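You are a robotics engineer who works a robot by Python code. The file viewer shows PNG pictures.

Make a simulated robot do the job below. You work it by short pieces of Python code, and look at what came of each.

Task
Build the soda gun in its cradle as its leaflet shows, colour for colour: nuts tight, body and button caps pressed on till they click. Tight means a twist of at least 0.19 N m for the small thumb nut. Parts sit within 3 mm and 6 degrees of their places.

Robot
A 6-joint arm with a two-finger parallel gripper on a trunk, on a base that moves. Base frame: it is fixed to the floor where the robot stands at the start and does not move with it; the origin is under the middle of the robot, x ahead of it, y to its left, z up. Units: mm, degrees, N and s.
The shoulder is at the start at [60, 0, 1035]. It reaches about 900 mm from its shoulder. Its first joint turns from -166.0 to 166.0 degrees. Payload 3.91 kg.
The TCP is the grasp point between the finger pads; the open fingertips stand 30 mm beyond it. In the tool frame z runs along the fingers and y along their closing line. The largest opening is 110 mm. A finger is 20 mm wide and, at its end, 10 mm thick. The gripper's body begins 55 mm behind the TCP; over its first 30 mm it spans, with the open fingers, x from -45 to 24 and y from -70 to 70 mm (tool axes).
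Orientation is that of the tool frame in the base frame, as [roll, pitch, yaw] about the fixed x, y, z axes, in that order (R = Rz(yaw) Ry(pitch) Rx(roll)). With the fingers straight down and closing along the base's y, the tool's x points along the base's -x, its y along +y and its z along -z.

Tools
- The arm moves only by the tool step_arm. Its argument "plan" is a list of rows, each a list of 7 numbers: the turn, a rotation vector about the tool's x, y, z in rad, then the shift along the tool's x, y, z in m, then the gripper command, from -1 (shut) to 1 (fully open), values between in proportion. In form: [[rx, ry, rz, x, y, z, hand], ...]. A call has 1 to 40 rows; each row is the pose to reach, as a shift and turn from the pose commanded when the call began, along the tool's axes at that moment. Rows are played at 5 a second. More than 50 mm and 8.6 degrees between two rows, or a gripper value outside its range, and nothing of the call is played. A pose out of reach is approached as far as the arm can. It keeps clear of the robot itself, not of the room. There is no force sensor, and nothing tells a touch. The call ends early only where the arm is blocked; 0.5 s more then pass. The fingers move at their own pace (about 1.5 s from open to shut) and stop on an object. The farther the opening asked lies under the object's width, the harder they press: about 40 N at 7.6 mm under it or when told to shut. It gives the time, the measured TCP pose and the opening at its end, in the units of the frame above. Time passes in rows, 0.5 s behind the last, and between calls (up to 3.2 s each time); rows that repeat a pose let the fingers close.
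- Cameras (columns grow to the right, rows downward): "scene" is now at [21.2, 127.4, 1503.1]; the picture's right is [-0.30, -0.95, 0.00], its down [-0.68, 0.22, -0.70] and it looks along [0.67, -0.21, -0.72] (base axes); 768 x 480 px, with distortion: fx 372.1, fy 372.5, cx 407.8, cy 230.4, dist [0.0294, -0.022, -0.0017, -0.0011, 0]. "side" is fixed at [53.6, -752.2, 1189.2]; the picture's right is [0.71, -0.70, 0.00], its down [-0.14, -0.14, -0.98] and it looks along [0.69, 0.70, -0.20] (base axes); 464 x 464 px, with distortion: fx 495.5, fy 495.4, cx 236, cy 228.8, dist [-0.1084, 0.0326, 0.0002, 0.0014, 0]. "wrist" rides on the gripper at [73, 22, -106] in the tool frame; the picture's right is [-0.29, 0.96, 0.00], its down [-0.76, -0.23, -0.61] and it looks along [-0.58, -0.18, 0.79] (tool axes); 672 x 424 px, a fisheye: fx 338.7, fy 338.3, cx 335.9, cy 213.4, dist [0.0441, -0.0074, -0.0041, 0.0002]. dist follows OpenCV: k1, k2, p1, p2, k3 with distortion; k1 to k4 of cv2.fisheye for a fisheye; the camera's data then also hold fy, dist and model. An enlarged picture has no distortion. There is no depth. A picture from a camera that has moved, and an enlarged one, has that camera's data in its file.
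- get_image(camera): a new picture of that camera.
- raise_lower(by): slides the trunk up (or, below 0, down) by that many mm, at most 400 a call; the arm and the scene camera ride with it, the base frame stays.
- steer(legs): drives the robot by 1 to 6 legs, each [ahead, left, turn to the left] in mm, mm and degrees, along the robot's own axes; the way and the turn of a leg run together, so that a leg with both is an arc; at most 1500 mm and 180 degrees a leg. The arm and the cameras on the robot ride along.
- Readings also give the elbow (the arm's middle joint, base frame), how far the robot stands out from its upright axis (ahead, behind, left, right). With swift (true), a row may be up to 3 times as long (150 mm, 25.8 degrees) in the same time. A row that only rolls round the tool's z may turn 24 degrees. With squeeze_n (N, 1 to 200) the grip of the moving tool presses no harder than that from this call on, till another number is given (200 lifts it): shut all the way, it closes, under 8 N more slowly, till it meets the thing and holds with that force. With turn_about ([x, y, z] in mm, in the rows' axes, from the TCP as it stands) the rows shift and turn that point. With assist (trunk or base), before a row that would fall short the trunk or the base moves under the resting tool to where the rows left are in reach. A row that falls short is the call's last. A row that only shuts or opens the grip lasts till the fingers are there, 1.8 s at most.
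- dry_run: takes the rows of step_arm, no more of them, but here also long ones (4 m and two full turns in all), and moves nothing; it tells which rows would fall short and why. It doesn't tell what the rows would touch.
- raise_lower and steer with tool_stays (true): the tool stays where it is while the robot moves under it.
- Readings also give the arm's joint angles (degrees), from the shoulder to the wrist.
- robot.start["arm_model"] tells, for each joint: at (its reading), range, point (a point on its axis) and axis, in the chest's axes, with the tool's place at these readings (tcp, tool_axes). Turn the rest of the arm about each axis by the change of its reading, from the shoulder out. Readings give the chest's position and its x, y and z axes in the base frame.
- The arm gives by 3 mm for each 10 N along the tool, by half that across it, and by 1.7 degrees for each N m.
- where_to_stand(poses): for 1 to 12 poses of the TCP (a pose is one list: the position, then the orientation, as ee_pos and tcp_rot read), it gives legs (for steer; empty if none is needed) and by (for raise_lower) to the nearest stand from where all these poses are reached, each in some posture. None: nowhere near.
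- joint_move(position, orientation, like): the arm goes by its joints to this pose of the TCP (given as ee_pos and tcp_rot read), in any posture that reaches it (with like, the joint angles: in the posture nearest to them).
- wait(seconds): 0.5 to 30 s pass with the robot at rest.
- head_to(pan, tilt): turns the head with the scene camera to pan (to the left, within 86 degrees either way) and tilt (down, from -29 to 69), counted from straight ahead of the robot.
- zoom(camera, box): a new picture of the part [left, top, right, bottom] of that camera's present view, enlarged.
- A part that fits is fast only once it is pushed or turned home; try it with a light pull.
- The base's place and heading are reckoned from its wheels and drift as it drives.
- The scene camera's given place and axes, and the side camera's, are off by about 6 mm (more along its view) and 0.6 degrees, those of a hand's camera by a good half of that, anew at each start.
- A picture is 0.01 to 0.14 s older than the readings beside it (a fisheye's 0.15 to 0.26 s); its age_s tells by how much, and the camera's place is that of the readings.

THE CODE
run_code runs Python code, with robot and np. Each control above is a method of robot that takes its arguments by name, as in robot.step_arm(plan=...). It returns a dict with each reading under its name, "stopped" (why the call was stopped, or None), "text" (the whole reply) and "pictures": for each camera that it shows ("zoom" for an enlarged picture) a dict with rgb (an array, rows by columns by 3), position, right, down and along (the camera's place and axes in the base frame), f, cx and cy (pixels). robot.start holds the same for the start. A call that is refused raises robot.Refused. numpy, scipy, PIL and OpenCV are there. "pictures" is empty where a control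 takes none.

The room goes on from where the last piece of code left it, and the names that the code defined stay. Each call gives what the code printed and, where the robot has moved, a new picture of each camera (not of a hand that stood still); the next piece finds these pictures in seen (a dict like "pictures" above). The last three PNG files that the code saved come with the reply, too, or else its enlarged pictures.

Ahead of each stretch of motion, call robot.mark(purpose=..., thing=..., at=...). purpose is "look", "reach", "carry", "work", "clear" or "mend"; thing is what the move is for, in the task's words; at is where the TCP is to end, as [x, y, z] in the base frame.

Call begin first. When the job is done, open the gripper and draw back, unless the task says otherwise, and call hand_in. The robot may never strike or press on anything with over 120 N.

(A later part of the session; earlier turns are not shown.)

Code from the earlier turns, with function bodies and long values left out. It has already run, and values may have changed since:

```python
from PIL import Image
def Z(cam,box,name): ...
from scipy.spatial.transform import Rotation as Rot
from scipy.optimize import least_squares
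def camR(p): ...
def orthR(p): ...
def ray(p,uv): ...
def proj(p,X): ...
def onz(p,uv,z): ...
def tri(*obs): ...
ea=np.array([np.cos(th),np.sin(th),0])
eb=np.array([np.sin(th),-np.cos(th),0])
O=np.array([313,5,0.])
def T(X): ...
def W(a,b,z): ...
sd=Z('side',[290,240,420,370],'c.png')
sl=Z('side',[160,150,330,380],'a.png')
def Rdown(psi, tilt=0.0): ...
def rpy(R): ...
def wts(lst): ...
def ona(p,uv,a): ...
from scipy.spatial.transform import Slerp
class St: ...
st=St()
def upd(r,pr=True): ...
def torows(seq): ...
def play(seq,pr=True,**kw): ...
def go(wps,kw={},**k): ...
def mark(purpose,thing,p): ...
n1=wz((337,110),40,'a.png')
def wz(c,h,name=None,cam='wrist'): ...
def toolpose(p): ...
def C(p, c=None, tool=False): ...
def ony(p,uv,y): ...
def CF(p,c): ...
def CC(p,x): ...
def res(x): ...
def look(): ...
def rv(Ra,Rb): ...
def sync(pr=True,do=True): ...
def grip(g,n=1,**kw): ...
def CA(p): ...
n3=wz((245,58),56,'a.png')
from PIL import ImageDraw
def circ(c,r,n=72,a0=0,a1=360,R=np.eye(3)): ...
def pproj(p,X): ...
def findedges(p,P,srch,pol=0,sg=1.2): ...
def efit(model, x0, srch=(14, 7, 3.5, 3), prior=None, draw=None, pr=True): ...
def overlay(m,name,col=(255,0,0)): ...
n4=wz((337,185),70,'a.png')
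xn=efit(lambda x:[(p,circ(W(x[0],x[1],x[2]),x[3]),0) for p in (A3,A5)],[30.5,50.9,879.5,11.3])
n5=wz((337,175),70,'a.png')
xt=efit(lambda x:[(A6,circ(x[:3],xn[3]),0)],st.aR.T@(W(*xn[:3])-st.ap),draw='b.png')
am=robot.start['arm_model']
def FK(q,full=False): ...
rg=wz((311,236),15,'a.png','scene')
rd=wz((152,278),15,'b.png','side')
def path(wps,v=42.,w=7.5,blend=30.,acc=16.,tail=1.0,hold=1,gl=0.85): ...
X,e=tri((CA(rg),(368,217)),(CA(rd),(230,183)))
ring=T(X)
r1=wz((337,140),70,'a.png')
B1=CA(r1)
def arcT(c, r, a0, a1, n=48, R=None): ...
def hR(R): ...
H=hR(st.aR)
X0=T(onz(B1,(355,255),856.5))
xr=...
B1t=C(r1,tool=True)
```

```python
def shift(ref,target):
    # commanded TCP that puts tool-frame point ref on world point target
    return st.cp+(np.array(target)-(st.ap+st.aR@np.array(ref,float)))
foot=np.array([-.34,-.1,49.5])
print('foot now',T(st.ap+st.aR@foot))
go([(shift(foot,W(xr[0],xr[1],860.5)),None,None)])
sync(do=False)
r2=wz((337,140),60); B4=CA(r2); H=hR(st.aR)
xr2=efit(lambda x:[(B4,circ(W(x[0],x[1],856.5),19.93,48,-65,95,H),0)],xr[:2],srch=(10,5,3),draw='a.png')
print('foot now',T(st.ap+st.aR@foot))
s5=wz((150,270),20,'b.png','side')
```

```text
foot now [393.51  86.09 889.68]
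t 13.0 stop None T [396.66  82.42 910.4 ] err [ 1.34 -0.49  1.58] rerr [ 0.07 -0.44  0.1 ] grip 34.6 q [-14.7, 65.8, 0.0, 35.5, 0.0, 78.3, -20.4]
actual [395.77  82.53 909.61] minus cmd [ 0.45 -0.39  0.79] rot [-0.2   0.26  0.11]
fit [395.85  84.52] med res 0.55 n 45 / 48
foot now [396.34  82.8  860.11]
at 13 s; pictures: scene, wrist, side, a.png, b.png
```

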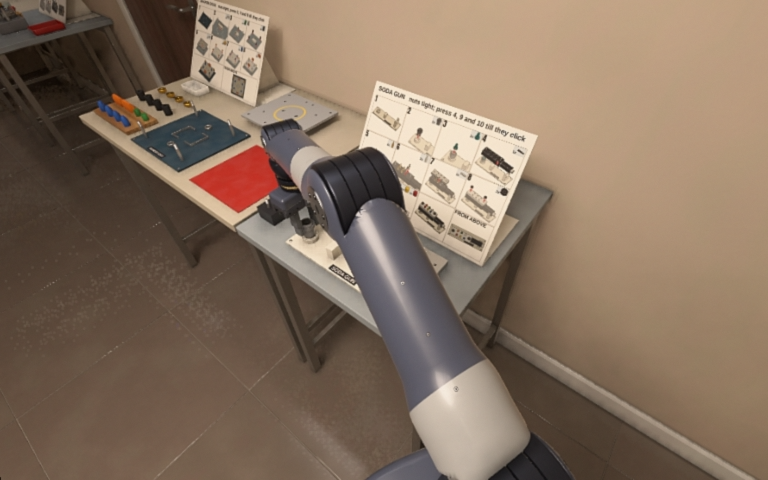

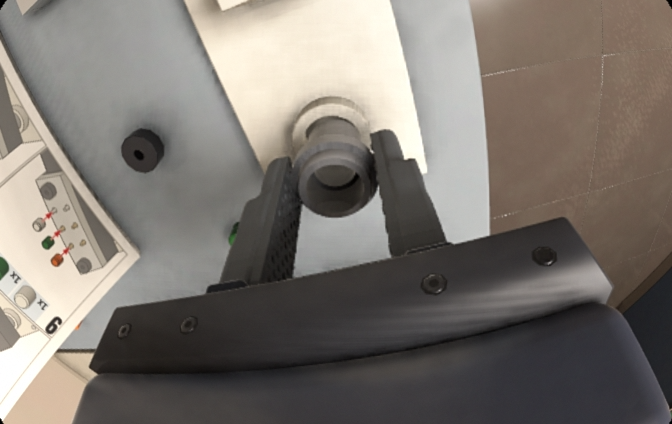

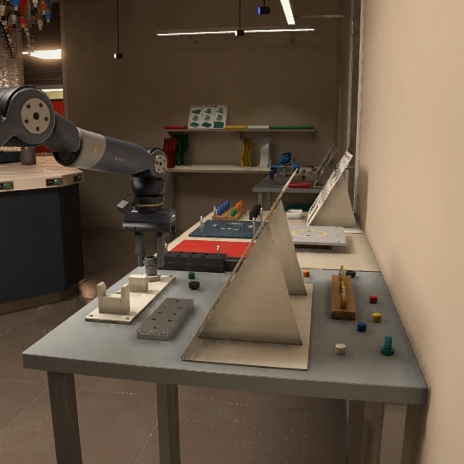

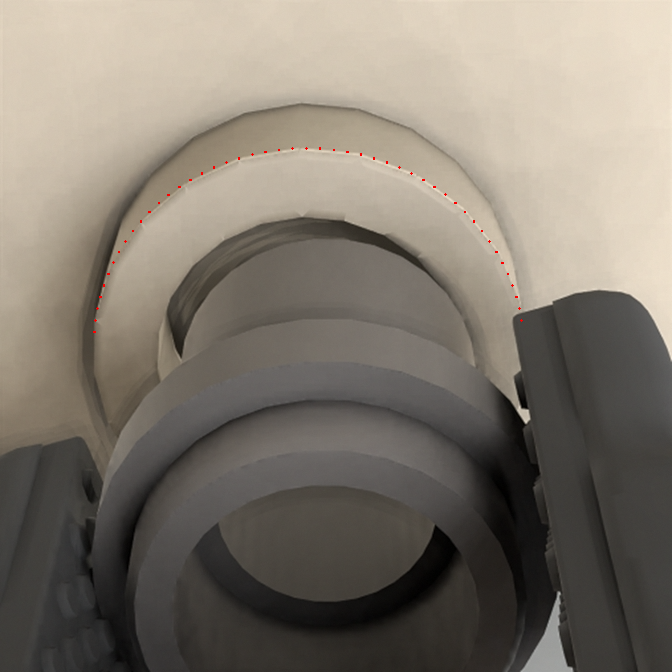

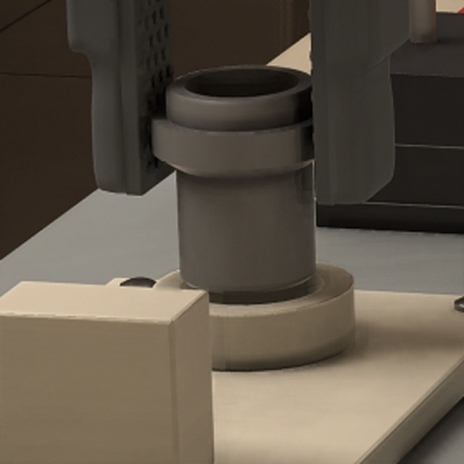

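```python
go([(shift(foot,W(xr2[0],xr2[1],858.5)),None,None)])
sync(do=False)
r2=wz((337,140),60); B4=CA(r2); H=hR(st.aR)
xr2=efit(lambda x:[(B4,circ(W(x[0],x[1],856.5),19.93,48,-65,95,H),0)],xr[:2],srch=(10,5,3),draw='a.png')
print('foot now',T(st.ap+st.aR@foot))
s5=wz((150,270),20,'b.png','side')
```

```text
t 13.6 stop None T [394.8   86.12 908.8 ] err [-0.03  1.49  1.6 ] rerr [ 0.07 -0.44  0.1 ] grip 34.6 q [-14.5, 65.9, 0.0, 35.6, 0.0, 78.1, -20.6]
actual [395.38  84.29 907.71] minus cmd [ 0.54 -0.34  0.5 ] rot [-0.18  0.27  0.11]
fit [395.6   84.61] med res 0.48 n 46 / 48
foot now [395.95  84.55 858.21]
at 14 s; pictures: scene, wrist, side, a.png, b.png
```

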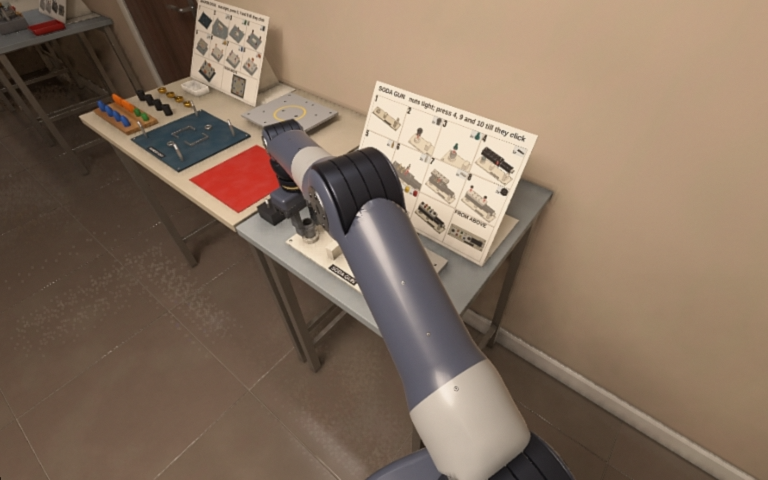

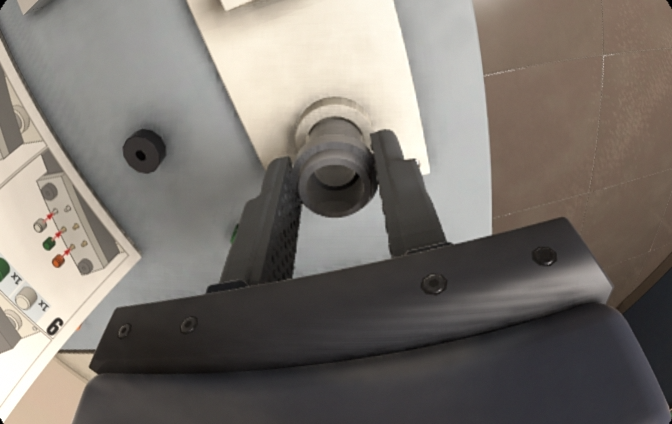

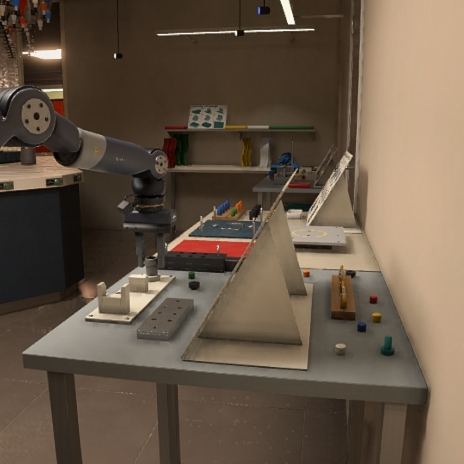

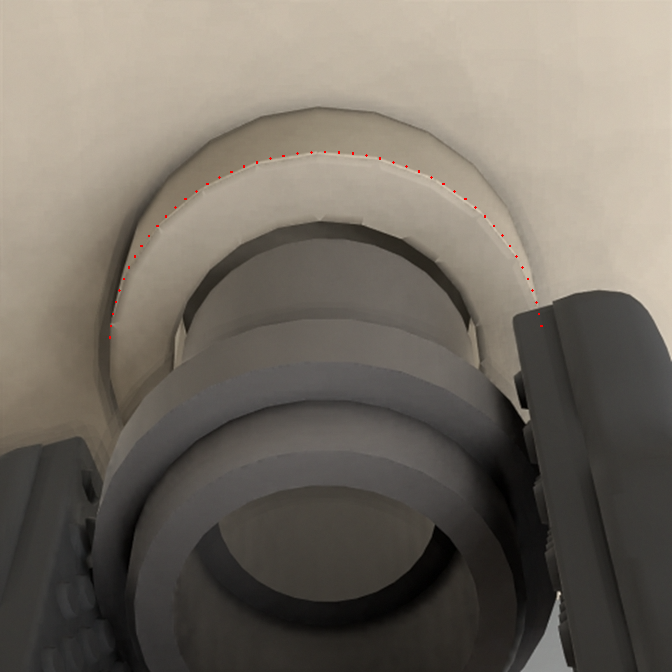

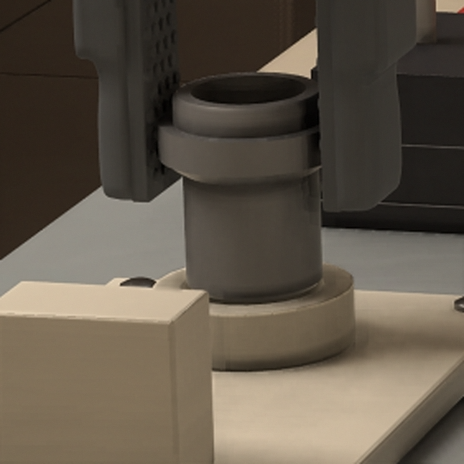

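```python
go([(shift(foot,W(xr2[0],xr2[1],856.5)),None,None),(shift(foot,W(xr2[0],xr2[1],844.0)),None,None)],v=6,blend=1)
sync(do=False)
r2=wz((337,160),60,'a.png'); B1t=C(r2,tool=True)
xt2=efit(lambda x:[(B1t,circ(x[:3],xn[3],48),0)],xt)
print('top',T(st.ap+st.aR@xt2),'foot now',T(st.ap+st.aR@foot))
s5=wz((150,270),20,'b.png','side')
```

```text
t 14.7 stop None T [394.03  84.61 897.3 ] err [-0.45 -0.08  4.3 ] rerr [-0.11 -0.2  -0.  ] grip 34.6 q [-14.5, 66.9, 0.0, 35.8, 0.0, 77.0, -20.6]
actual [395.6   84.86 895.52] minus cmd [1.11 0.17 2.52] rot [-0.18  0.12  0.04]
fit [-0.27  0.01  9.76] med res 0.26 n 45 / 48
top [395.88  84.87 885.75] foot now [396.04  85.11 846.02]
at 15 s; pictures: scene, wrist, side, a.png, b.png
```

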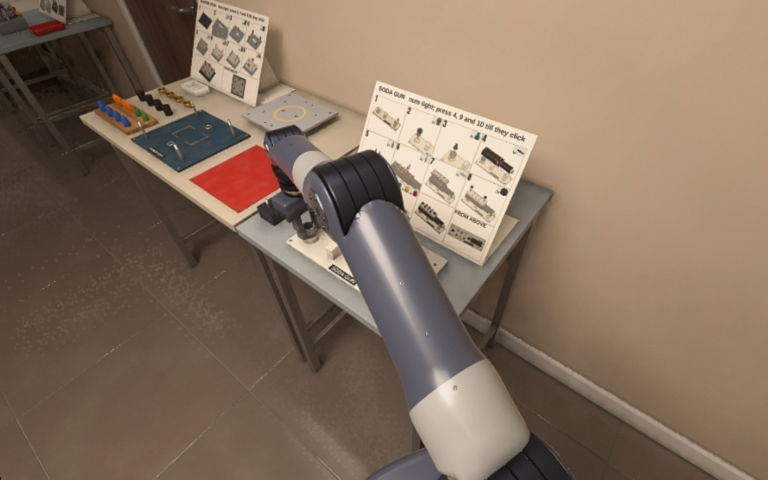

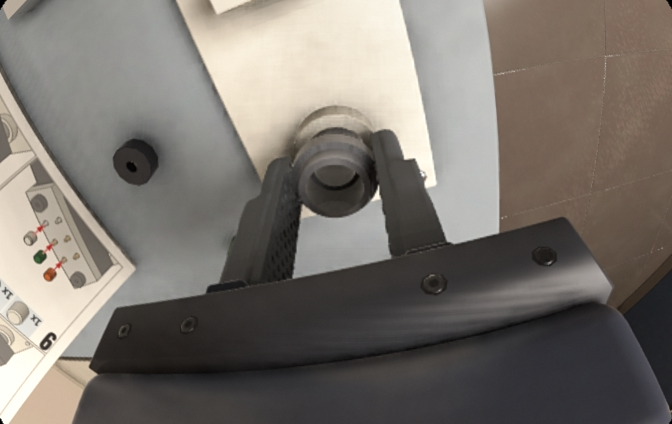

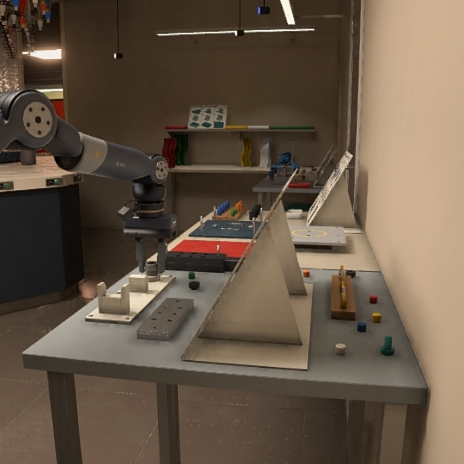

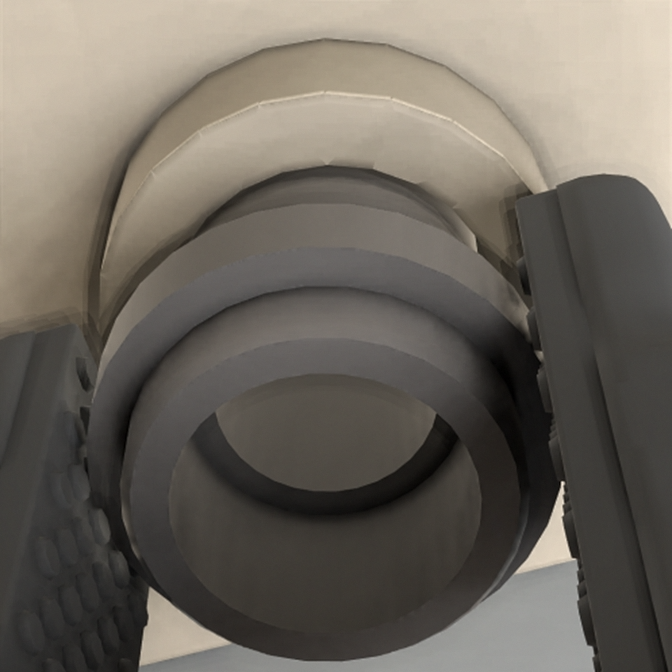

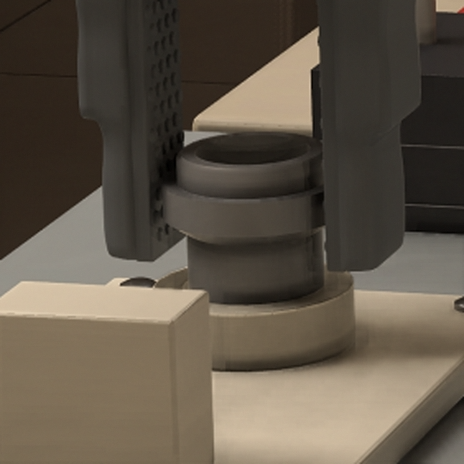

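```python
noz=np.array([395.7,84.7,885.75])
s6=CA(wz((90,160),90,None,'side'))
q=st.r['joint angles']; p,R,pts=FK(q,True); ch=np.array(st.r['chest position']); pts=pts+ch
im=Image.fromarray(s6['rgb']).resize((928,928)); d=ImageDraw.Draw(im)
for i in (3,4,5,6):
    u=pproj(s6,pts[i])[0]*2; dep=(pts[i]-s6['position'])@s6['along']
    for rr in (30,40,50): k=rr*s6['f']/dep*2; d.ellipse([u[0]-k,u[1]-k,u[0]+k,u[1]+k],outline=(255,0,0))
im.save('a.png')
l1=CA(wz((290,180),25,'b.png','side')); l2=CA(wz((455,110),55,'c.png','scene'))
```

```text
at 15 s; pictures: a.png, b.png, c.png
```

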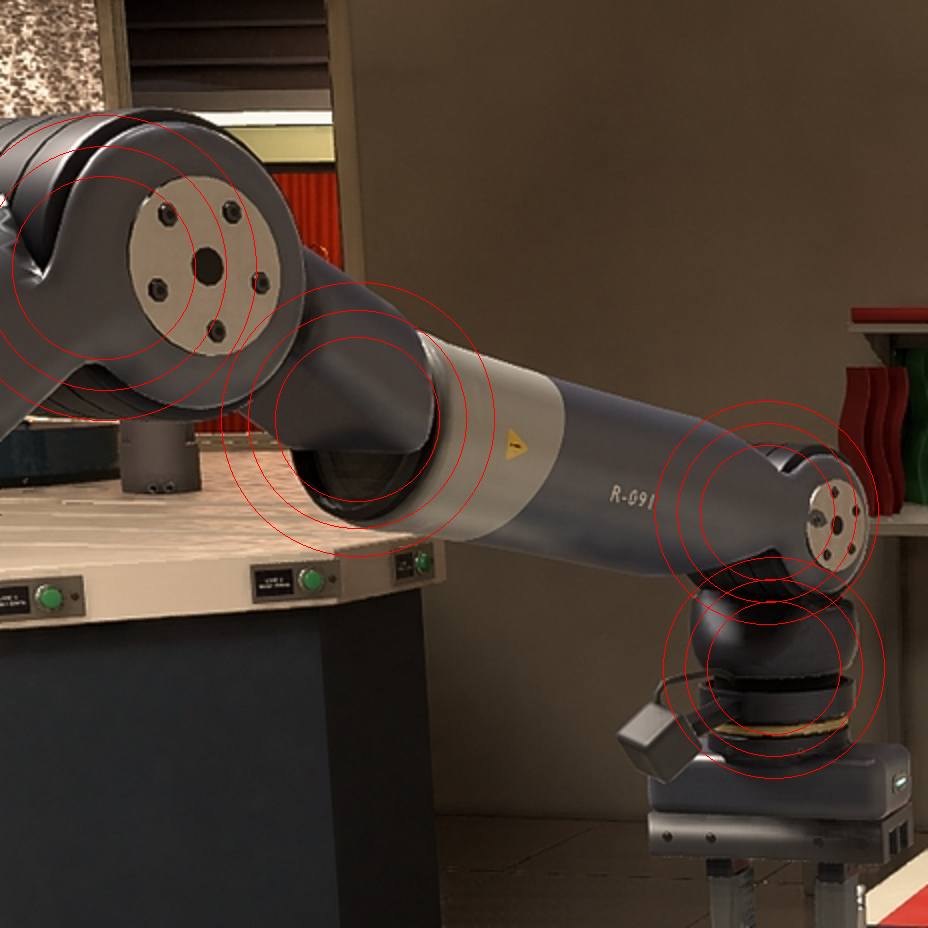

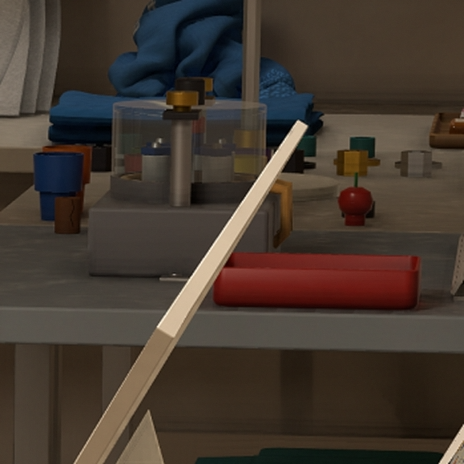

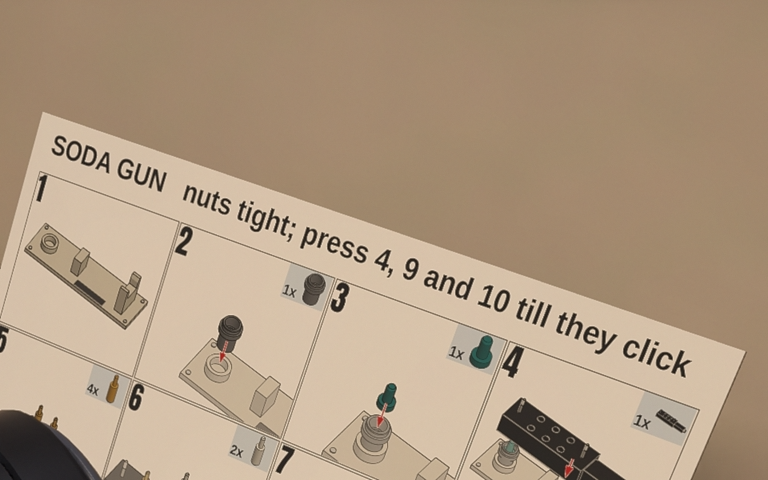

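```python
print(T(tri((l1,(297,121)),(l2,(42,112)))[0]),T(tri((l1,(158,328)),(l2,(745,351)))[0]))
SD=CA(sd); SL=CA(sl)
ZT=839.0
for k,uv,z in [('white',(179,372),ZT+12),('blue',(253,295),ZT+12),('yellow',(306,263),ZT+12),('red',(293,201),ZT+12),('orange',(57,111),ZT+12),('nut2',(212,112),ZT+13),('diff',(345,395),ZT+1),('rack_nl',(146,278),ZT),('rack_nr',(229,281),ZT),('foot_nr',(62,455),ZT),('foot_fr',(80,154),ZT+2),('tab_far_r',(319,113),ZT),('tab_r',(463,440),ZT)]:
    print(k,T(onz(SD,uv,z)))
for k,uv in [('gus1 back',(347,392)),('gus1 front',(139,377)),('gus2 back',(356,291))]: print(k,T(onz(SL,uv,ZT+2)))
sgn=np.array([1,-1,1.])
def IK(p,R,q0):
    idx=[0,1,3,4,5,6]; lo=np.array(am['range'])[idx,0]; hi=np.array(am['range'])[idx,1]
    def f(v):
        q=np.zeros(7);q[idx]=v; pp,RR=FK(q); return np.r_[pp-p,200*Rot.from_matrix(RR@R.T).as_rotvec()]
    s=least_squares(f,np.clip(np.array(q0)[idx],lo+.1,hi-.1),bounds=(lo,hi),max_nfev=60); q=np.zeros(7);q[idx]=s.x; return q,np.linalg.norm(s.fun)
def chest(a,b,h,z=1149.):
    fx=np.cos(np.radians(h))*ea+np.sin(np.radians(h))*eb; return W(a,b,z),np.c_[fx,np.cross([0,0,1],fx),[0,0,1]]
def TT(X): return np.c_[(X-O)@ea,(X-O)@eb,X[:,2]]
def dleaf(X):
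    Y=TT(X); p0=np.array([258,839.]);p1=np.array([413,1104.]); d=p1-p0; t=np.clip((Y[:,1:]-p0)@d/(d@d),0,1)
    return np.sqrt(((Y[:,1:]-p0-t[:,None]*d)**2).sum(1)+np.maximum(0,np.maximum(20-Y[:,0],Y[:,0]-443))**2)
WALL=622.
def clear(q,cp,cR):
    p,R,pts=FK(q,True); pts=pts@cR.T+cp; p=cR@p+cp; R=cR@R; t=np.linspace(0,1,15)[:,None]; out={}
    for nm,A,B,r in [('up',pts[1],pts[3],52),('elb',pts[3],pts[4],45),('fore',pts[4],pts[5],41),('wr',pts[5],p-R[:,2]*110,42)]:
        X=A+t*(B-A); out[nm]=(dleaf(X).min()-r,WALL-TT(X)[:,1].max()-r)
    bx=np.array([[x,y,z] for x in(-45,24) for y in np.linspace(-70,70,5) for z in(-55,-85,-110)]+[[x,y,z] for x in (65,105) for y in (5,45) for z in(-90,-135)])
    X=bx@R.T+p; out['hand']=(dleaf(X).min(),WALL-TT(X)[:,1].max())
    return round(min(v[0] for v in out.values())),min(out,key=lambda k:out[k][0]),round(min(v[1] for v in out.values()))
def test(stand,a,b,z,psi,tilt,zo=25,pr=True,q0=None):
    cp,cR=chest(*stand); R=Rdown(psi,tilt); p=W(a,b,z)-R[:,2]*zo
    pl=cR.T@(p-cp); j1=-np.degrees(np.arctan2(pl[1],pl[0]-60))
    q,e=IK(pl,cR.T@R,[j1,55,0,50,0,70,np.clip(psi-stand[2]-j1,-170,170)] if q0 is None else q0); c=clear(q,cp,cR)
    if pr: print((a,b,z,psi,tilt),'e',round(e,1),'q',np.round(q[[0,1,3,4,5,6]]),c)
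    return q,e,c
for stand in [(-295,305,15),(-295,305,35)]:
    print(stand)
    for t in [(110,582,860,90,12),(110,582,860,90,0),(352,579,846,90,12),(352,579,846,90,20),(252,577,846,90,12),(203,546,846,90,0),(104,506,846,0,0),(262,515,870,0,0),(380,515,870,0,0),(454,515,870,0,0),(454,515,870,0,15),(454,515,870,0,22),(454,515,870,-15,22),(400,85,930,0,0),(400,85,930,0,15),(367,193,846,0,0),(447,165,846,0,15),(520,539,846,0,30),(514,434,846,0,30)]: test(stand,*t)
```

```text
[ 449.02  409.87 1100.23] [  28.55  414.62 1103.99]
white [ 92.87 505.56 851.  ]
blue [189.24 544.35 851.  ]
yellow [237.83 574.61 851.  ]
red [335.61 576.51 851.  ]
orange [496.08 434.04 851.  ]
nut2 [507.44 538.08 852.  ]
diff [105.2  579.74 840.  ]
rack_nl [232.95 492.37 839.  ]
rack_nr [236.06 535.61 839.  ]
foot_nr [ 28.94 456.04 839.  ]
foot_fr [434.45 451.68 841.  ]
tab_far_r [561.51 614.51 839.  ]
tab_r [ 71.49 624.61 839.  ]
gus1 back [108.05 444.39 841.  ]
gus1 front [107.79 270.48 841.  ]
gus2 back [356.1  441.52 841.  ]
(-295, 305, 15)
(110, 582, 860, 90, 12) e 0.0 q [ 17.  53.  98. -25.  25.  81.] (70, 'fore', 13)
(110, 582, 860, 90, 0) e 0.0 q [22. 54. 93. -0. 33. 53.] (98, 'hand', -5)
(352, 579, 846, 90, 12) e 0.0 q [  5.  77.  43. -13.  57.  77.] (44, 'fore', 16)
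(352, 579, 846, 90, 20) e 0.0 q [  2.  76.  46. -24.  54.  86.] (20, 'fore', 28)
(252, 577, 846, 90, 12) e 0.0 q [  8.  65.  70. -17.  41.  79.] (55, 'fore', 18)
(203, 546, 846, 90, 0) e 0.0 q [12. 61. 80. -0. 40. 63.] (74, 'fore', 31)
(104, 506, 846, 0, 0) e 0.0 q [ 14.  53. 102.  -0.  25. -28.] (44, 'fore', 46)
(262, 515, 870, 0, 0) e 0.0 q [  6.  62.  70.  -0.  48. -21.] (52, 'fore', 37)
(380, 515, 870, 0, 0) e 0.0 q [  2.  77.  35.  -0.  67. -17.] (40, 'fore', 37)
(454, 515, 870, 0, 0) e 14.6 q [  1.  93.   2.  -0.  82. -16.] (-7, 'elb', 41)
(454, 515, 870, 0, 15) e 0.0 q [  2.  81.  29.   5.  56. -20.] (31, 'fore', 37)
(454, 515, 870, 0, 22) e 0.0 q [  3.  77.  39.  10.  43. -24.] (35, 'fore', 37)
(454, 515, 870, -15, 22) e 0.0 q [  5.  79.  35.  16.  49. -44.] (46, 'elb', 21)
(400, 85, 930, 0, 0) e 0.0 q [-35.  80.  20.  -0.  81.  20.] (149, 'up', 249)
(400, 85, 930, 0, 15) e 0.0 q [-37.  68.  45.  -7.  53.  26.] (171, 'hand', 249)
(367, 193, 846, 0, 0) e 0.0 q [-27.  75.  46.  -0.  59.  12.] (40, 'hand', 249)
(447, 165, 846, 0, 15) e 0.0 q [-29.  80.  35.  -5.  50.  17.] (59, 'hand', 249)
(520, 539, 846, 0, 30) e 0.0 q [  4.  92.  15.  13.  46. -26.] (7, 'elb', 13)
(514, 434, 846, 0, 30) e 0.0 q [ -5.  83.  33.   9.  34. -16.] (-40, 'fore', 118)
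(-295, 305, 35)
(110, 582, 860, 90, 12) e 0.0 q [ -6.  53.  99. -26.  25.  84.] (72, 'fore', 13)
(110, 582, 860, 90, 0) e 0.0 q [-1. 54. 94. -0. 33. 56.] (98, 'hand', -5)
(352, 579, 846, 90, 12) e 0.0 q [-17.  77.  42. -13.  58.  79.] (46, 'fore', 16)
(352, 579, 846, 90, 20) e 0.0 q [-20.  77.  44. -24.  56.  88.] (23, 'fore', 28)
(252, 577, 846, 90, 12) e 0.0 q [-14.  65.  70. -17.  42.  82.] (58, 'fore', 18)
(203, 546, 846, 90, 0) e 0.0 q [-10.  61.  80.  -0.  40.  65.] (74, 'hand', 31)
(104, 506, 846, 0, 0) e 0.0 q [-10.  53. 102.  -0.  25. -25.] (45, 'fore', 46)
(262, 515, 870, 0, 0) e 0.0 q [-16.  62.  70.  -0.  48. -19.] (54, 'fore', 37)
(380, 515, 870, 0, 0) e 0.0 q [-19.  78.  34.  -0.  68. -16.] (42, 'fore', 37)
(454, 515, 870, 0, 0) e 17.2 q [-21.  93.   2.  -0.  81. -14.] (-2, 'elb', 41)
(454, 515, 870, 0, 15) e 0.0 q [-20.  82.  27.   5.  57. -17.] (32, 'elb', 37)
(454, 515, 870, 0, 22) e 0.0 q [-19.  78.  38.   9.  43. -21.] (38, 'fore', 37)
(454, 515, 870, -15, 22) e 0.0 q [-17.  79.  34.  16.  49. -41.] (48, 'elb', 21)
(400, 85, 930, 0, 0) e 0.0 q [-56.  85.   8.  -0.  87.  21.] (132, 'up', 231)
(400, 85, 930, 0, 15) e 0.0 q [-58.  71.  39.  -7.  56.  27.] (163, 'up', 231)
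(367, 193, 846, 0, 0) e 0.0 q [-48.  77.  41.  -0.  62.  13.] (40, 'hand', 230)
(447, 165, 846, 0, 15) e 0.0 q [-50.  83.  29.  -5.  53.  18.] (59, 'hand', 230)
(520, 539, 846, 0, 30) e 0.0 q [-18.  93.  13.  12.  46. -23.] (5, 'up', 13)
(514, 434, 846, 0, 30) e 0.0 q [-27.  85.  30.   7.  36. -13.] (-38, 'fore', 118)
at 15 s; pictures: none, as the robot has not moved
```

```python
mark('clear','nozzle',W(100,50,1100))
seq=[(st.cp+[0,0,1.5],st.cR,50)]*2
play(seq,pr=False)
go([(st.cp+[0,0,70],None,None),(W(100,50,1100),Rdown(90),45)],tail=0,hold=0)
mark('look','room for the base',st.cp)
r=robot.head_to(pan=35,tilt=69); upd(r)
```

```text
t 19.1 stop None T [  97.69   50.7  1102.2 ] err [-2.31  0.7   2.2 ] rerr [ 0.09 -0.3  -0.2 ] grip 45.8 q [-3.1, 10.5, 0.0, 90.0, 0.1, 79.2, 58.2]
t 20.7 stop None T [  97.91   50.73 1102.  ] err [-2.09  0.73  2.  ] rerr [ 0.11 -0.16 -0.1 ] grip 45.8 q [-3.1, 10.6, 0.0, 90.0, 0.0, 79.2, 58.1]
at 21 s; pictures: scene, wrist, side
```

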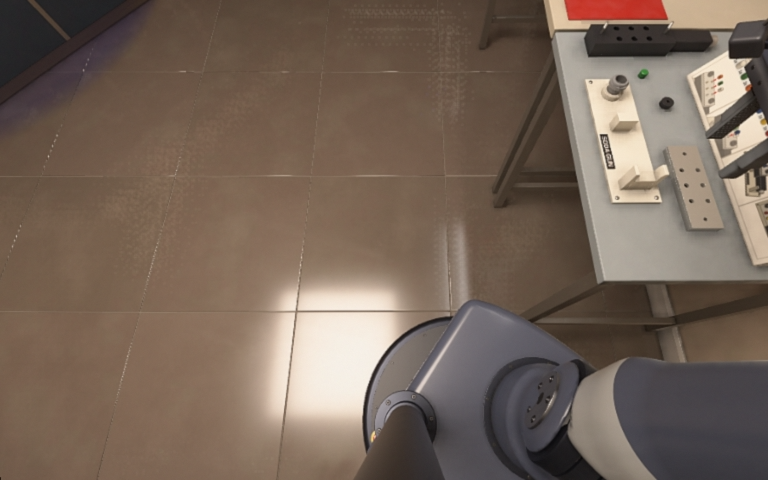

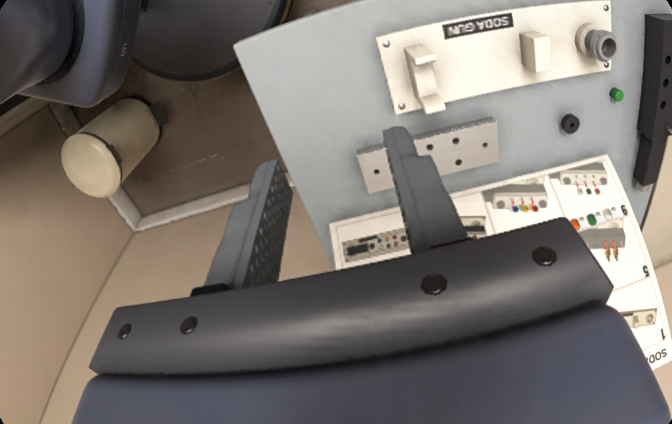

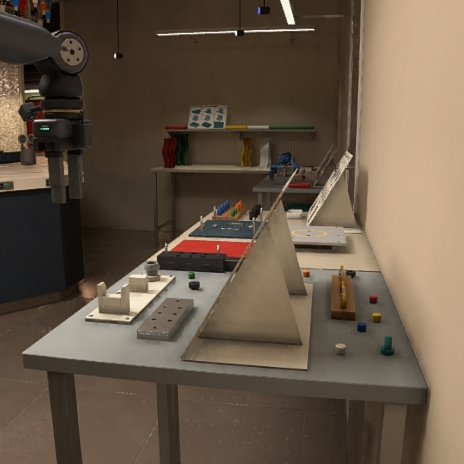

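```python
sync()
wr=C(st.w); 
b1=CA(wz((140,130),125,'a.png'))
sn=seen['scene']; sn['cam']='scene'; SN=CA(sn)
for k,uv,z in [('corner',(137,230),80),('wall base',(240,192),80),('wall base0',(240,184),0),('corner0',(143,217),0),('sidewall',(65,130),0),('bin top',(92,165),500),('bin top',(92,165),400),('bin top',(92,165),600),('bin bot',(150,140),0),('base',(180,80),100),('base',(180,80),250)]:
    print(k,z,T(onz(wr,uv,z)))
for k,uv,z in [('base l',(363,420),200),('base f',(447,318),200),('base l',(363,420),100),('base f',(447,318),100),('chest corner',(473,300),870),('chest corner',(473,300),830),('FL foot',(500,206),0),('FL foot2',(497,193),0),('FR leg',(527,322),0),('bar',(640,320),200),('baseboard',(662,340),0),('baseboard',(682,340),80),('tab corner',(598,283),839)]:
    X=onz(SN,uv,z); print(k,z,X,T(X),np.linalg.norm(X[:2]))
g3=CA(wz((580,300),100,'b.png','scene'))
```

```text
actual [  99.01   50.67 1101.46] minus cmd [-0.99  0.67  1.46] rot [-0.19  0.2  -0.17]
corner 80 [-1095.49   627.02    80.  ]
wall base 80 [-478.77  591.87   80.  ]
wall base0 0 [-502.65  597.61    0.  ]
corner0 0 [-1086.96   611.04     0.  ]
sidewall 0 [-1203.35    43.12     0.  ]
bin top 500 [-635.07  141.74  500.  ]
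bin top 400 [-742.94  164.67  400.  ]
bin top 600 [-527.2  118.8  600. ]
bin bot 0 [-789.32  267.57    0.  ]
base 100 [-473.75   84.9   100.  ]
base 250 [-392.71   70.75  250.  ]
base l 200 [-184.95  224.91  200.  ] [-281.76 -465.75  200.  ] 291.18720126178323
base f 200 [218.43 183.64 200.  ] [  25.   -200.58  200.  ] 285.36923483633217
base l 100 [-198.86  227.65  100.  ] [-291.59 -475.97  100.  ] 302.27462422008614
base f 100 [236.25 183.13 100.  ] [  39.3  -189.94  100.  ] 298.91777837834354
chest corner 870 [147.33 168.54 870.  ] [ -41.91 -228.99  870.  ] 223.85832125984842
chest corner 830 [157.67 167.11 830.  ] [ -34.26 -221.88  830.  ] 229.75090472022043
FL foot 0 [788.82 258.03   0.  ] [534.9   65.65   0.  ] 829.9530596355372
FL foot2 0 [835.76 300.87   0.  ] [597.92  57.48   0.  ] 888.2642079652964
FR leg 0 [421.4  -77.32   0.  ] [ 41.58 129.61   0.  ] 428.4376363748043
bar 200 [ 588.08 -344.08  200.  ] [ 25.11 443.73 200.  ] 681.3487021746982
baseboard 0 [ 659.93 -525.5     0.  ] [-20.1  633.55   0.  ] 843.5955849185585
baseboard 80 [ 665.23 -545.12   80.  ] [-27.   652.66  80.  ] 860.0475595553088
tab corner 839 [305.56   7.87 839.  ] [ -4.44  -6.62 839.  ] 305.66552624774164
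at 21 s; pictures: a.png, b.png
```

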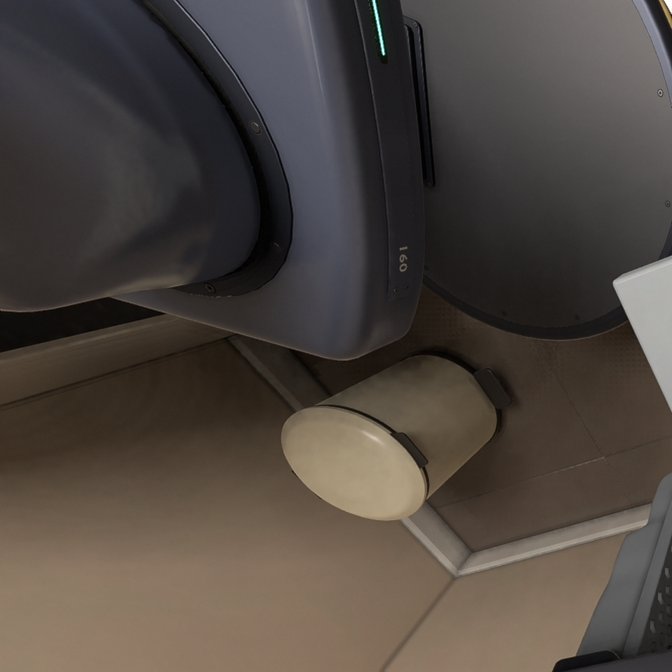

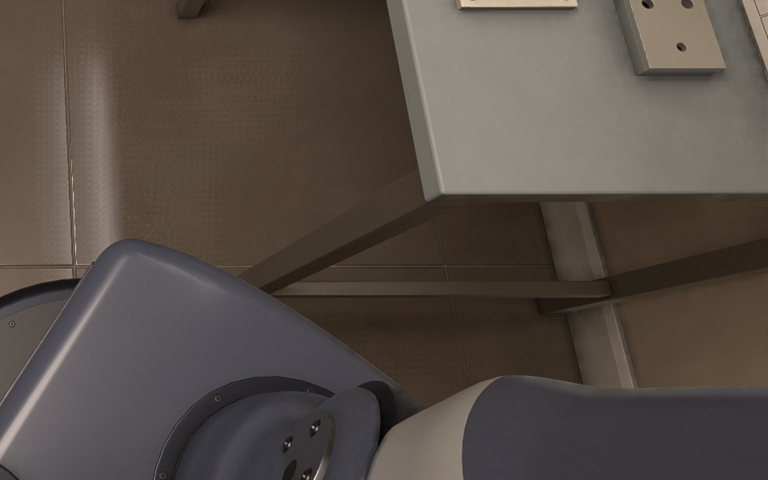

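```python
for k,uv,z in [('pedal1',(488,368),20),('pedal2',(511,400),20),('pedal3',(502,411),20),('bin foot',(440,356),0),('bin foot',(470,370),0),('bin foot',(498,420),0),('bin foot',(492,437),0),('bin foot',(415,354),0),('corner',(472,551),0),('bb',(650,503),0),('sidewall',(330,390),0),('base',(560,339),150),('base',(425,285),150),('base',(620,327),150)]:
    X=onz(b1,uv,z); print(k,z,T(X),np.linalg.norm(X[:2]))
for z in (300,400,500): print(z,[T(onz(b1,uv,z))[:2] for uv in [(281,440),(427,485),(335,405),(385,520)]])
for k,uv,z in [('BR foot',(540,314),0),('BR foot',(538,299),0),('bb',(541,203),0),('bb',(584,386),0),('FL foot',(180,18),0),('FL foot',(200,17),0),('corner',(429,196),839)]:
    print(k,T(onz(g3,uv,z)))
def onA(p,uv,a):
    o,d=ray(p,uv); return T(o+d*(a-T(o)[0])/(d@ea))
print(onA(g3,(400,295),25),onA(g3,(400,295),15))
```

```text
pedal1 20 [-651.67  132.88   20.  ] 499.0431977087508
pedal2 20 [-647.18  217.14   20.  ] 551.8990814393043
pedal3 20 [-686.91  235.09   20.  ] 592.802620606569
bin foot 0 [-757.72   77.08    0.  ] 558.7681364520065
bin foot 0 [-710.36  126.55    0.  ] 542.851219848089
bin foot 0 [-726.07  257.33    0.  ] 636.5487458923541
bin foot 0 [-771.91  293.64    0.  ] 694.8660175180293
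bin foot 0 [-812.29   55.47    0.  ] 599.2949086389306
corner 0 [-1083.17   608.13     0.  ] 1137.0074405742794
bb 0 [-458.4   609.43    0.  ] 809.7331776982599
sidewall 0 [-1082.7     64.66     0.  ] 857.7247006832391
base 150 [-385.47  109.76  150.  ] 311.8648469787704
base 150 [-581.88  -54.85  150.  ] 344.4152851325744
base 150 [-255.07  125.36  150.  ] 300.8205102904976
300 [array([-963.11,   95.61]), array([-754.81,  269.38]), array([-797.29,   69.78]), array([-912.63,  317.31])]
400 [array([-842.78,   82.89]), array([-657.6 ,  237.37]), array([-695.36,   59.93]), array([-797.9 ,  279.99])]
500 [array([-722.44,   70.17]), array([-560.38,  205.36]), array([-593.43,   50.07]), array([-683.17,  242.66])]
BR foot [ 11.75 579.64   0.  ]
BR foot [ 35.23 581.65   0.  ]
bb [192.69 621.64   0.  ]
bb [-96.75 624.     0.  ]
FL foot [527.49  42.51   0.  ]
FL foot [529.86  78.93   0.  ]
corner [ -2.29  -4.31 839.  ]
[ 25.   308.44 108.98] [ 15.   273.01 183.89]
at 21 s; pictures: none, as the robot has not moved
```

```python
for stand in [(-322,60,30),(-322,130,25),(-322,200,25)]:
    print(stand)
    for t in [(107,581,862,90,12),(107,581,862,90,8),(107,581,862,75,15),(107,570,960,90,12),(107,500,1180,90,12)]: test(stand,*t)
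for stand in [(290,-200,80),(290,-200,65)]:
    print(stand)
    for t in [(396,85,900,90,12),(396,85,900,20,12),(529,170,860,90,0),(300,85,905,0,0),(300,85,905,180,0),(396,85,935,90,0),(260,85,935,90,0),(367,193,846,90,0),(447,165,846,90,0),(510,538,846,60,20),(510,538,846,90,20),(510,538,846,110,25),(500,434,846,90,0),(500,434,846,0,0),(500,434,846,180,0)]: test(stand,*t)
```

```text
(-322, 60, 30)
(107, 581, 862, 90, 12) e 0.0 q [ 20.  69.  57. -11.  45.  48.] (30, 'fore', 14)
(107, 581, 862, 90, 8) e 0.0 q [21. 70. 54. -7. 50. 43.] (37, 'fore', 8)
(107, 581, 862, 75, 15) e 0.0 q [ 20.  67.  62. -10.  38.  32.] (26, 'fore', 1)
(107, 570, 960, 90, 12) e 0.0 q [ 19.  58.  60. -10.  53.  46.] (23, 'hand', 25)
(107, 500, 1180, 90, 12) e 0.0 q [14. 36. 58. -9. 77. 48.] (156, 'hand', 95)
(-322, 130, 25)
(107, 581, 862, 90, 12) e 0.0 q [ 20.  63.  71. -14.  38.  55.] (46, 'fore', 14)
(107, 581, 862, 90, 8) e 0.0 q [21. 64. 68. -8. 43. 49.] (56, 'fore', 8)
(107, 581, 862, 75, 15) e 0.0 q [ 21.  62.  75. -14.  31.  41.] (40, 'fore', 1)
(107, 570, 960, 90, 12) e 0.0 q [ 19.  51.  73. -12.  47.  53.] (23, 'hand', 25)
(107, 500, 1180, 90, 12) e 0.0 q [ 13.  29.  69. -10.  75.  54.] (156, 'hand', 95)
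(-322, 200, 25)
(107, 581, 862, 90, 12) e 0.0 q [ 14.  58.  82. -17.  33.  65.] (58, 'fore', 14)
(107, 581, 862, 90, 8) e 0.0 q [ 16.  59.  80. -10.  36.  57.] (70, 'fore', 8)
(107, 581, 862, 75, 15) e 0.0 q [ 15.  57.  86. -20.  26.  53.] (51, 'fore', 1)
(107, 570, 960, 90, 12) e 0.0 q [ 13.  46.  84. -14.  43.  61.] (23, 'hand', 25)
(107, 500, 1180, 90, 12) e 0.0 q [  6.  23.  78. -11.  73.  61.] (156, 'hand', 95)
(290, -200, 80)
(396, 85, 900, 90, 12) e 0.0 q [ -18.   36.  137. -119.    6.  147.] (201, 'hand', 510)
(396, 85, 900, 20, 12) e 0.0 q [  -4.   36.  134.   74.   10. -130.] (159, 'hand', 462)
(529, 170, 860, 90, 0) e 0.0 q [-26.  51. 103.  -0.  27.  36.] (90, 'hand', 407)
(300, 85, 905, 0, 0) e 0.0 q [ 10.  34. 133.  -0.  13. -90.] (163, 'hand', 467)
(300, 85, 905, 180, 0) e 0.0 q [ 10.  34. 133.  -0.  13.  90.] (163, 'hand', 467)
(396, 85, 935, 90, 0) e 0.0 q [-13.  28. 129.  -0.  23.  23.] (199, 'hand', 492)
(260, 85, 935, 90, 0) e 0.0 q [ 20.  26. 132.  -0.  21. -10.] (199, 'hand', 492)
(367, 193, 846, 90, 0) e 0.0 q [ -1.  50. 111.  -0.  19.  11.] (61, 'hand', 384)
(447, 165, 846, 90, 0) e 0.0 q [-16.  50. 111.  -0.  18.  26.] (85, 'hand', 412)
(510, 538, 846, 60, 20) e 0.0 q [ -6.  79.  39.   7.  43. -19.] (-29, 'fore', 36)
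(510, 538, 846, 90, 20) e 0.0 q [-9. 80. 38. -9. 44. 25.] (5, 'fore', 69)
(510, 538, 846, 110, 25) e 0.0 q [-12.  80.  38. -24.  45.  57.] (35, 'fore', 54)
(500, 434, 846, 90, 0) e 0.0 q [-9. 74. 49. -0. 58. 19.] (5, 'fore', 143)
(500, 434, 846, 0, 0) e 0.0 q [ -9.  74.  49.  -0.  58. -71.] (5, 'fore', 118)
(500, 434, 846, 180, 0) e 0.0 q [ -9.  74.  49.  -0.  58. 109.] (5, 'fore', 118)
(290, -200, 65)
(396, 85, 900, 90, 12) e 0.0 q [   1.   36.  137. -129.    6.  152.] (201, 'hand', 510)
(396, 85, 900, 20, 12) e 0.0 q [  15.   36.  134.   70.   11. -130.] (159, 'hand', 462)
(529, 170, 860, 90, 0) e 0.0 q [ -9.  50. 104.  -0.  26.  34.] (90, 'hand', 407)
(300, 85, 905, 0, 0) e 0.0 q [ 29.  34. 132.  -0.  14. -94.] (163, 'hand', 467)
(300, 85, 905, 180, 0) e 0.0 q [ 29.  34. 132.  -0.  14.  86.] (163, 'hand', 467)
(396, 85, 935, 90, 0) e 0.0 q [  6.  27. 130.  -0.  23.  19.] (199, 'hand', 492)
(260, 85, 935, 90, 0) e 0.0 q [ 38.  27. 131.  -0.  22. -13.] (199, 'hand', 492)
(367, 193, 846, 90, 0) e 0.0 q [ 16.  51. 111.  -0.  19.   9.] (61, 'hand', 384)
(447, 165, 846, 90, 0) e 0.0 q [  2.  50. 111.  -0.  18.  23.] (85, 'hand', 412)
(510, 538, 846, 60, 20) e 0.0 q [ 11.  79.  39.   8.  43. -21.] (-27, 'fore', 36)
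(510, 538, 846, 90, 20) e 0.0 q [ 7. 79. 38. -9. 43. 23.] (7, 'fore', 69)
(510, 538, 846, 110, 25) e 0.0 q [  4.  80.  38. -23.  45.  55.] (37, 'fore', 54)
(500, 434, 846, 90, 0) e 0.0 q [ 7. 74. 49. -0. 58. 18.] (6, 'fore', 143)
(500, 434, 846, 0, 0) e 0.0 q [  7.  74.  49.  -0.  58. -72.] (6, 'fore', 118)
(500, 434, 846, 180, 0) e 0.0 q [  7.  74.  49.  -0.  58. 108.] (6, 'fore', 118)
at 21 s; pictures: none, as the robot has not moved
```

```python
mark('reach','diffuser',W(107,576,886))
r=robot.raise_lower(by=115); upd(r)
r=robot.steer(legs=[[43,-171,0],[70,-121,10]]); upd(r); print(r['text'])
r=robot.head_to(pan=-5,tilt=52); upd(r)
print(T(r['robot x, y, heading'][:2]+[0]))
```

```text
t 22.7 stop None T [  98.18   49.82 1216.2 ] err [ -0.84  -0.85 114.74] rerr [0.15 0.11 0.07] grip 45.8 q [-3.1, 10.6, 0.0, 90.0, 0.0, 79.2, 58.1]
t 26.8 stop stopped in leg 1: the robot was blocked (the scanner: something stands in the base's way); the commanded pose is now the measured one T [  75.44  108.98 1216.5 ] err [-23.58  58.31 115.04] rerr [ 0.07  0.05 -0.03] grip 45.8 q [-3.1, 10.6, 0.0, 90.0, 0.0, 79.2, 58.1]
time_s: 26.8
ee_pos: [437.3, -41.0, 1216.5]
tcp_rot: [179.8, 0.1, 124.8]
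grip_width: 45.8
joint angles: [-3.1, 10.6, 0.0, 90.0, 0.0, 79.2, 58.1]
elbow: [111.0, -59.5, 1512.8]
trunk travel left (down, up): [-590.0, 0.0]
robot x, y, heading: [12.3, -62.3, 0.0]
stands out: [482.0, 296.0, 296.0, 296.0]
chest position: [16.0, -60.4, 1148.8]
chest axes: [[1.0, -0.0007, -0.0003], [0.0007, 1.0, -0.0005], [0.0003, 0.0005, 1.0]]
head pan, tilt: [35.0, 68.7]
stopped in leg 1: the robot was blocked (the scanner: something stands in the base's way); the commanded pose is now the measured one
t 28.3 stop None T [  75.52  109.03 1216.5 ] err [-23.5   58.36 115.04] rerr [ 0.07  0.05 -0.03] grip 45.8 q [-3.1, 10.6, 0.0, 90.0, 0.0, 79.2, 58.1]
[-284.92 -117.35    0.  ]
at 28 s; pictures: scene, wrist, side
```

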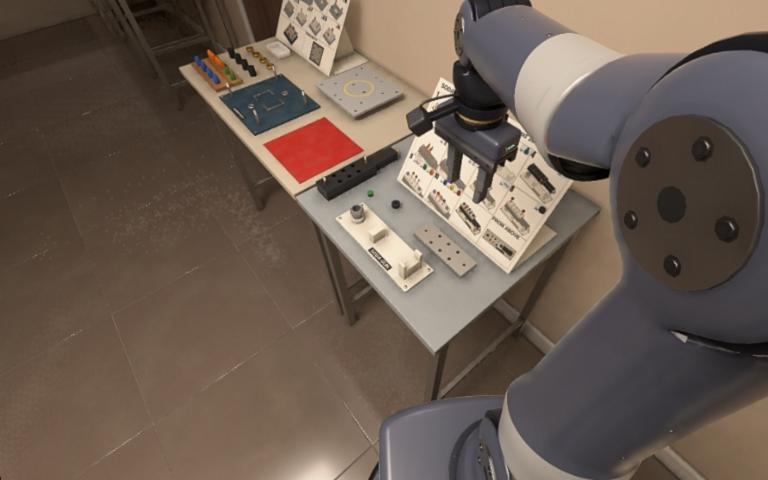

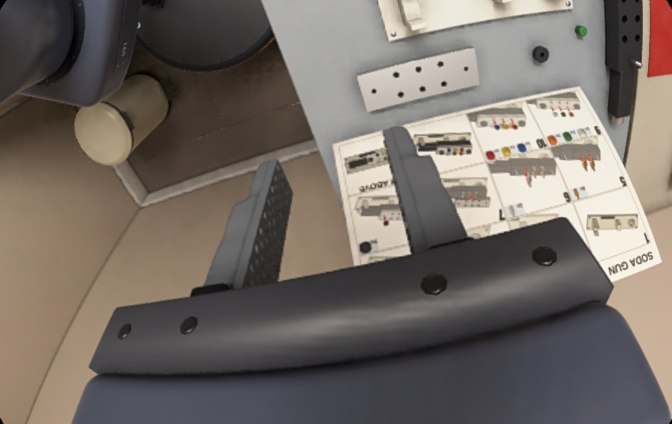

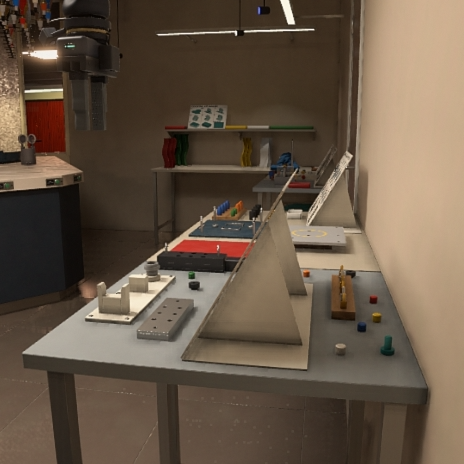

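```python
sync()
g4=CA(wz((450,370),75,'a.png','scene'))
s7=CA(wz((65,405),58,'b.png','side'))
b2=CA(wz((215,70),100,'c.png'))
```

```text
actual [  77.17  109.5  1216.38] minus cmd [-21.84  58.83 114.92] rot [0.12 0.08 0.05]
at 28 s; pictures: a.png, b.png, c.png
```

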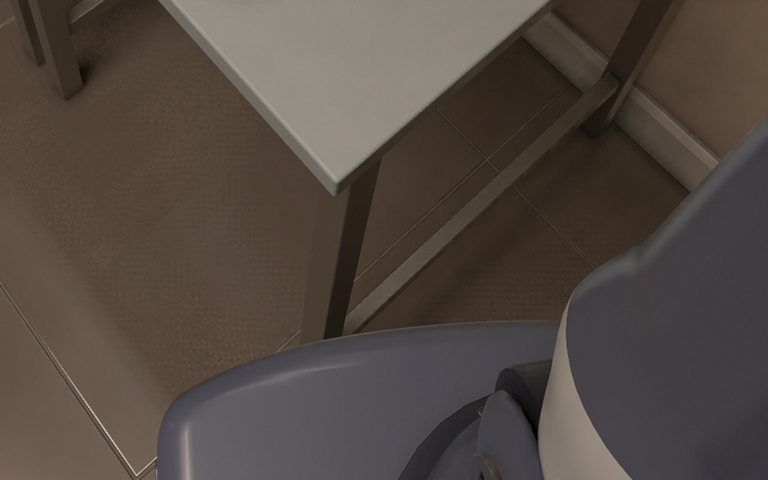

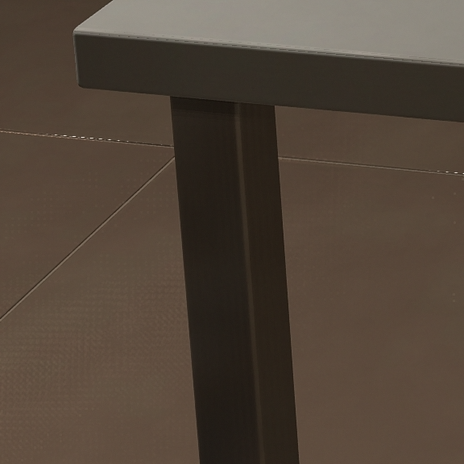

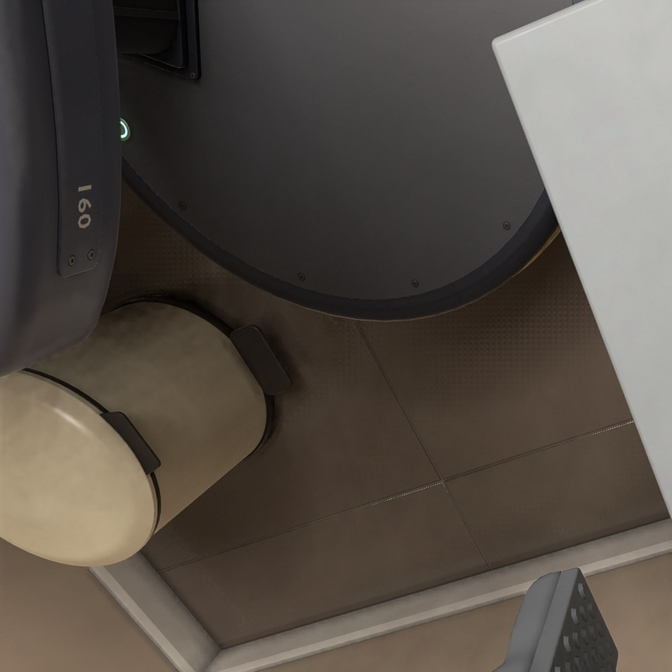

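```python
def vline(obs):
    A=[];b=[]
    for p,uv in obs:
        o,d=ray(p,uv); n=np.array([d[1],-d[0]]); n/=np.linalg.norm(n); A.append(n); b.append(n@o[:2])
    X=np.linalg.lstsq(np.array(A),np.array(b),rcond=None)[0]; return T([X[0],X[1],0]),np.array(A)@X-b
print('outer edge',vline([(g4,(349,195)),(g4,(326,335)),(s7,(171,100)),(s7,(200,460))]))
print('rear edge',vline([(g4,(381,160)),(g4,(343,330)),(s7,(237,105)),(s7,(262,460))]))
print('corner',T(tri((g4,(336,184)),(s7,(74,31)))[0]))
for uv in [(66,100),(80,90),(52,88)]: print('FL',T(onz(g4,uv,0)))
for uv in [(592,138),(580,128),(608,124)]: print('BR',T(onz(g4,uv,0)))
for uv in [(520,42),(690,192)]: print('bb',T(onz(g4,uv,0)))
for uv in [(246,325),(290,385),(274,395),(230,335)]: print('pedal',T(onz(b2,uv,20)))
for uv in [(160,296),(215,318),(274,420),(262,448)]: print('binfoot',T(onz(b2,uv,0)))
for uv in [(222,648),(668,518)]: print('bb',T(onz(b2,uv,0)))
for z in (100,200,300):
    P=np.array([T(onz(b2,uv,z))[:2] for uv in [(124,180),(200,252),(300,303),(385,320),(470,302),(520,272),(555,228)]])
    s=least_squares(lambda x:np.linalg.norm(P-x[:2],axis=1)-x[2],[-280,-110,296]); print(z,s.x)
```

```text
outer edge (array([ 7.98, 39.41,  0.  ]), array([ 2.91, -2.9 , -0.87,  0.82]))
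rear edge (array([ 8.64, 69.69,  0.  ]), array([ 2.33, -2.33, -1.02,  0.99]))
corner [ -2.3    3.43 838.02]
FL [520.85  33.05   0.  ]
FL [520.65  57.01   0.  ]
FL [548.63  27.9    0.  ]
BR [  7.25 567.07   0.  ]
BR [ 27.55 565.33   0.  ]
BR [  6.29 600.28   0.  ]
bb [170.88 598.63   0.  ]
bb [-127.51  611.01    0.  ]
pedal [-659.28  126.16   20.  ]
pedal [-648.92  218.96   20.  ]
pedal [-681.47  224.71   20.  ]
pedal [-690.55  131.02   20.  ]
binfoot [-766.11   57.06    0.  ]
binfoot [-708.8  105.8    0. ]
binfoot [-717.37  261.15    0.  ]
binfoot [-763.82  294.58    0.  ]
bb [-1079.16   607.42     0.  ]
bb [-173.1   603.34    0.  ]
100 [-327.73 -148.55  334.1 ]
200 [-292.63 -133.04  306.62]
300 [-257.54 -117.54  279.15]
at 28 s; pictures: none, as the robot has not moved
```

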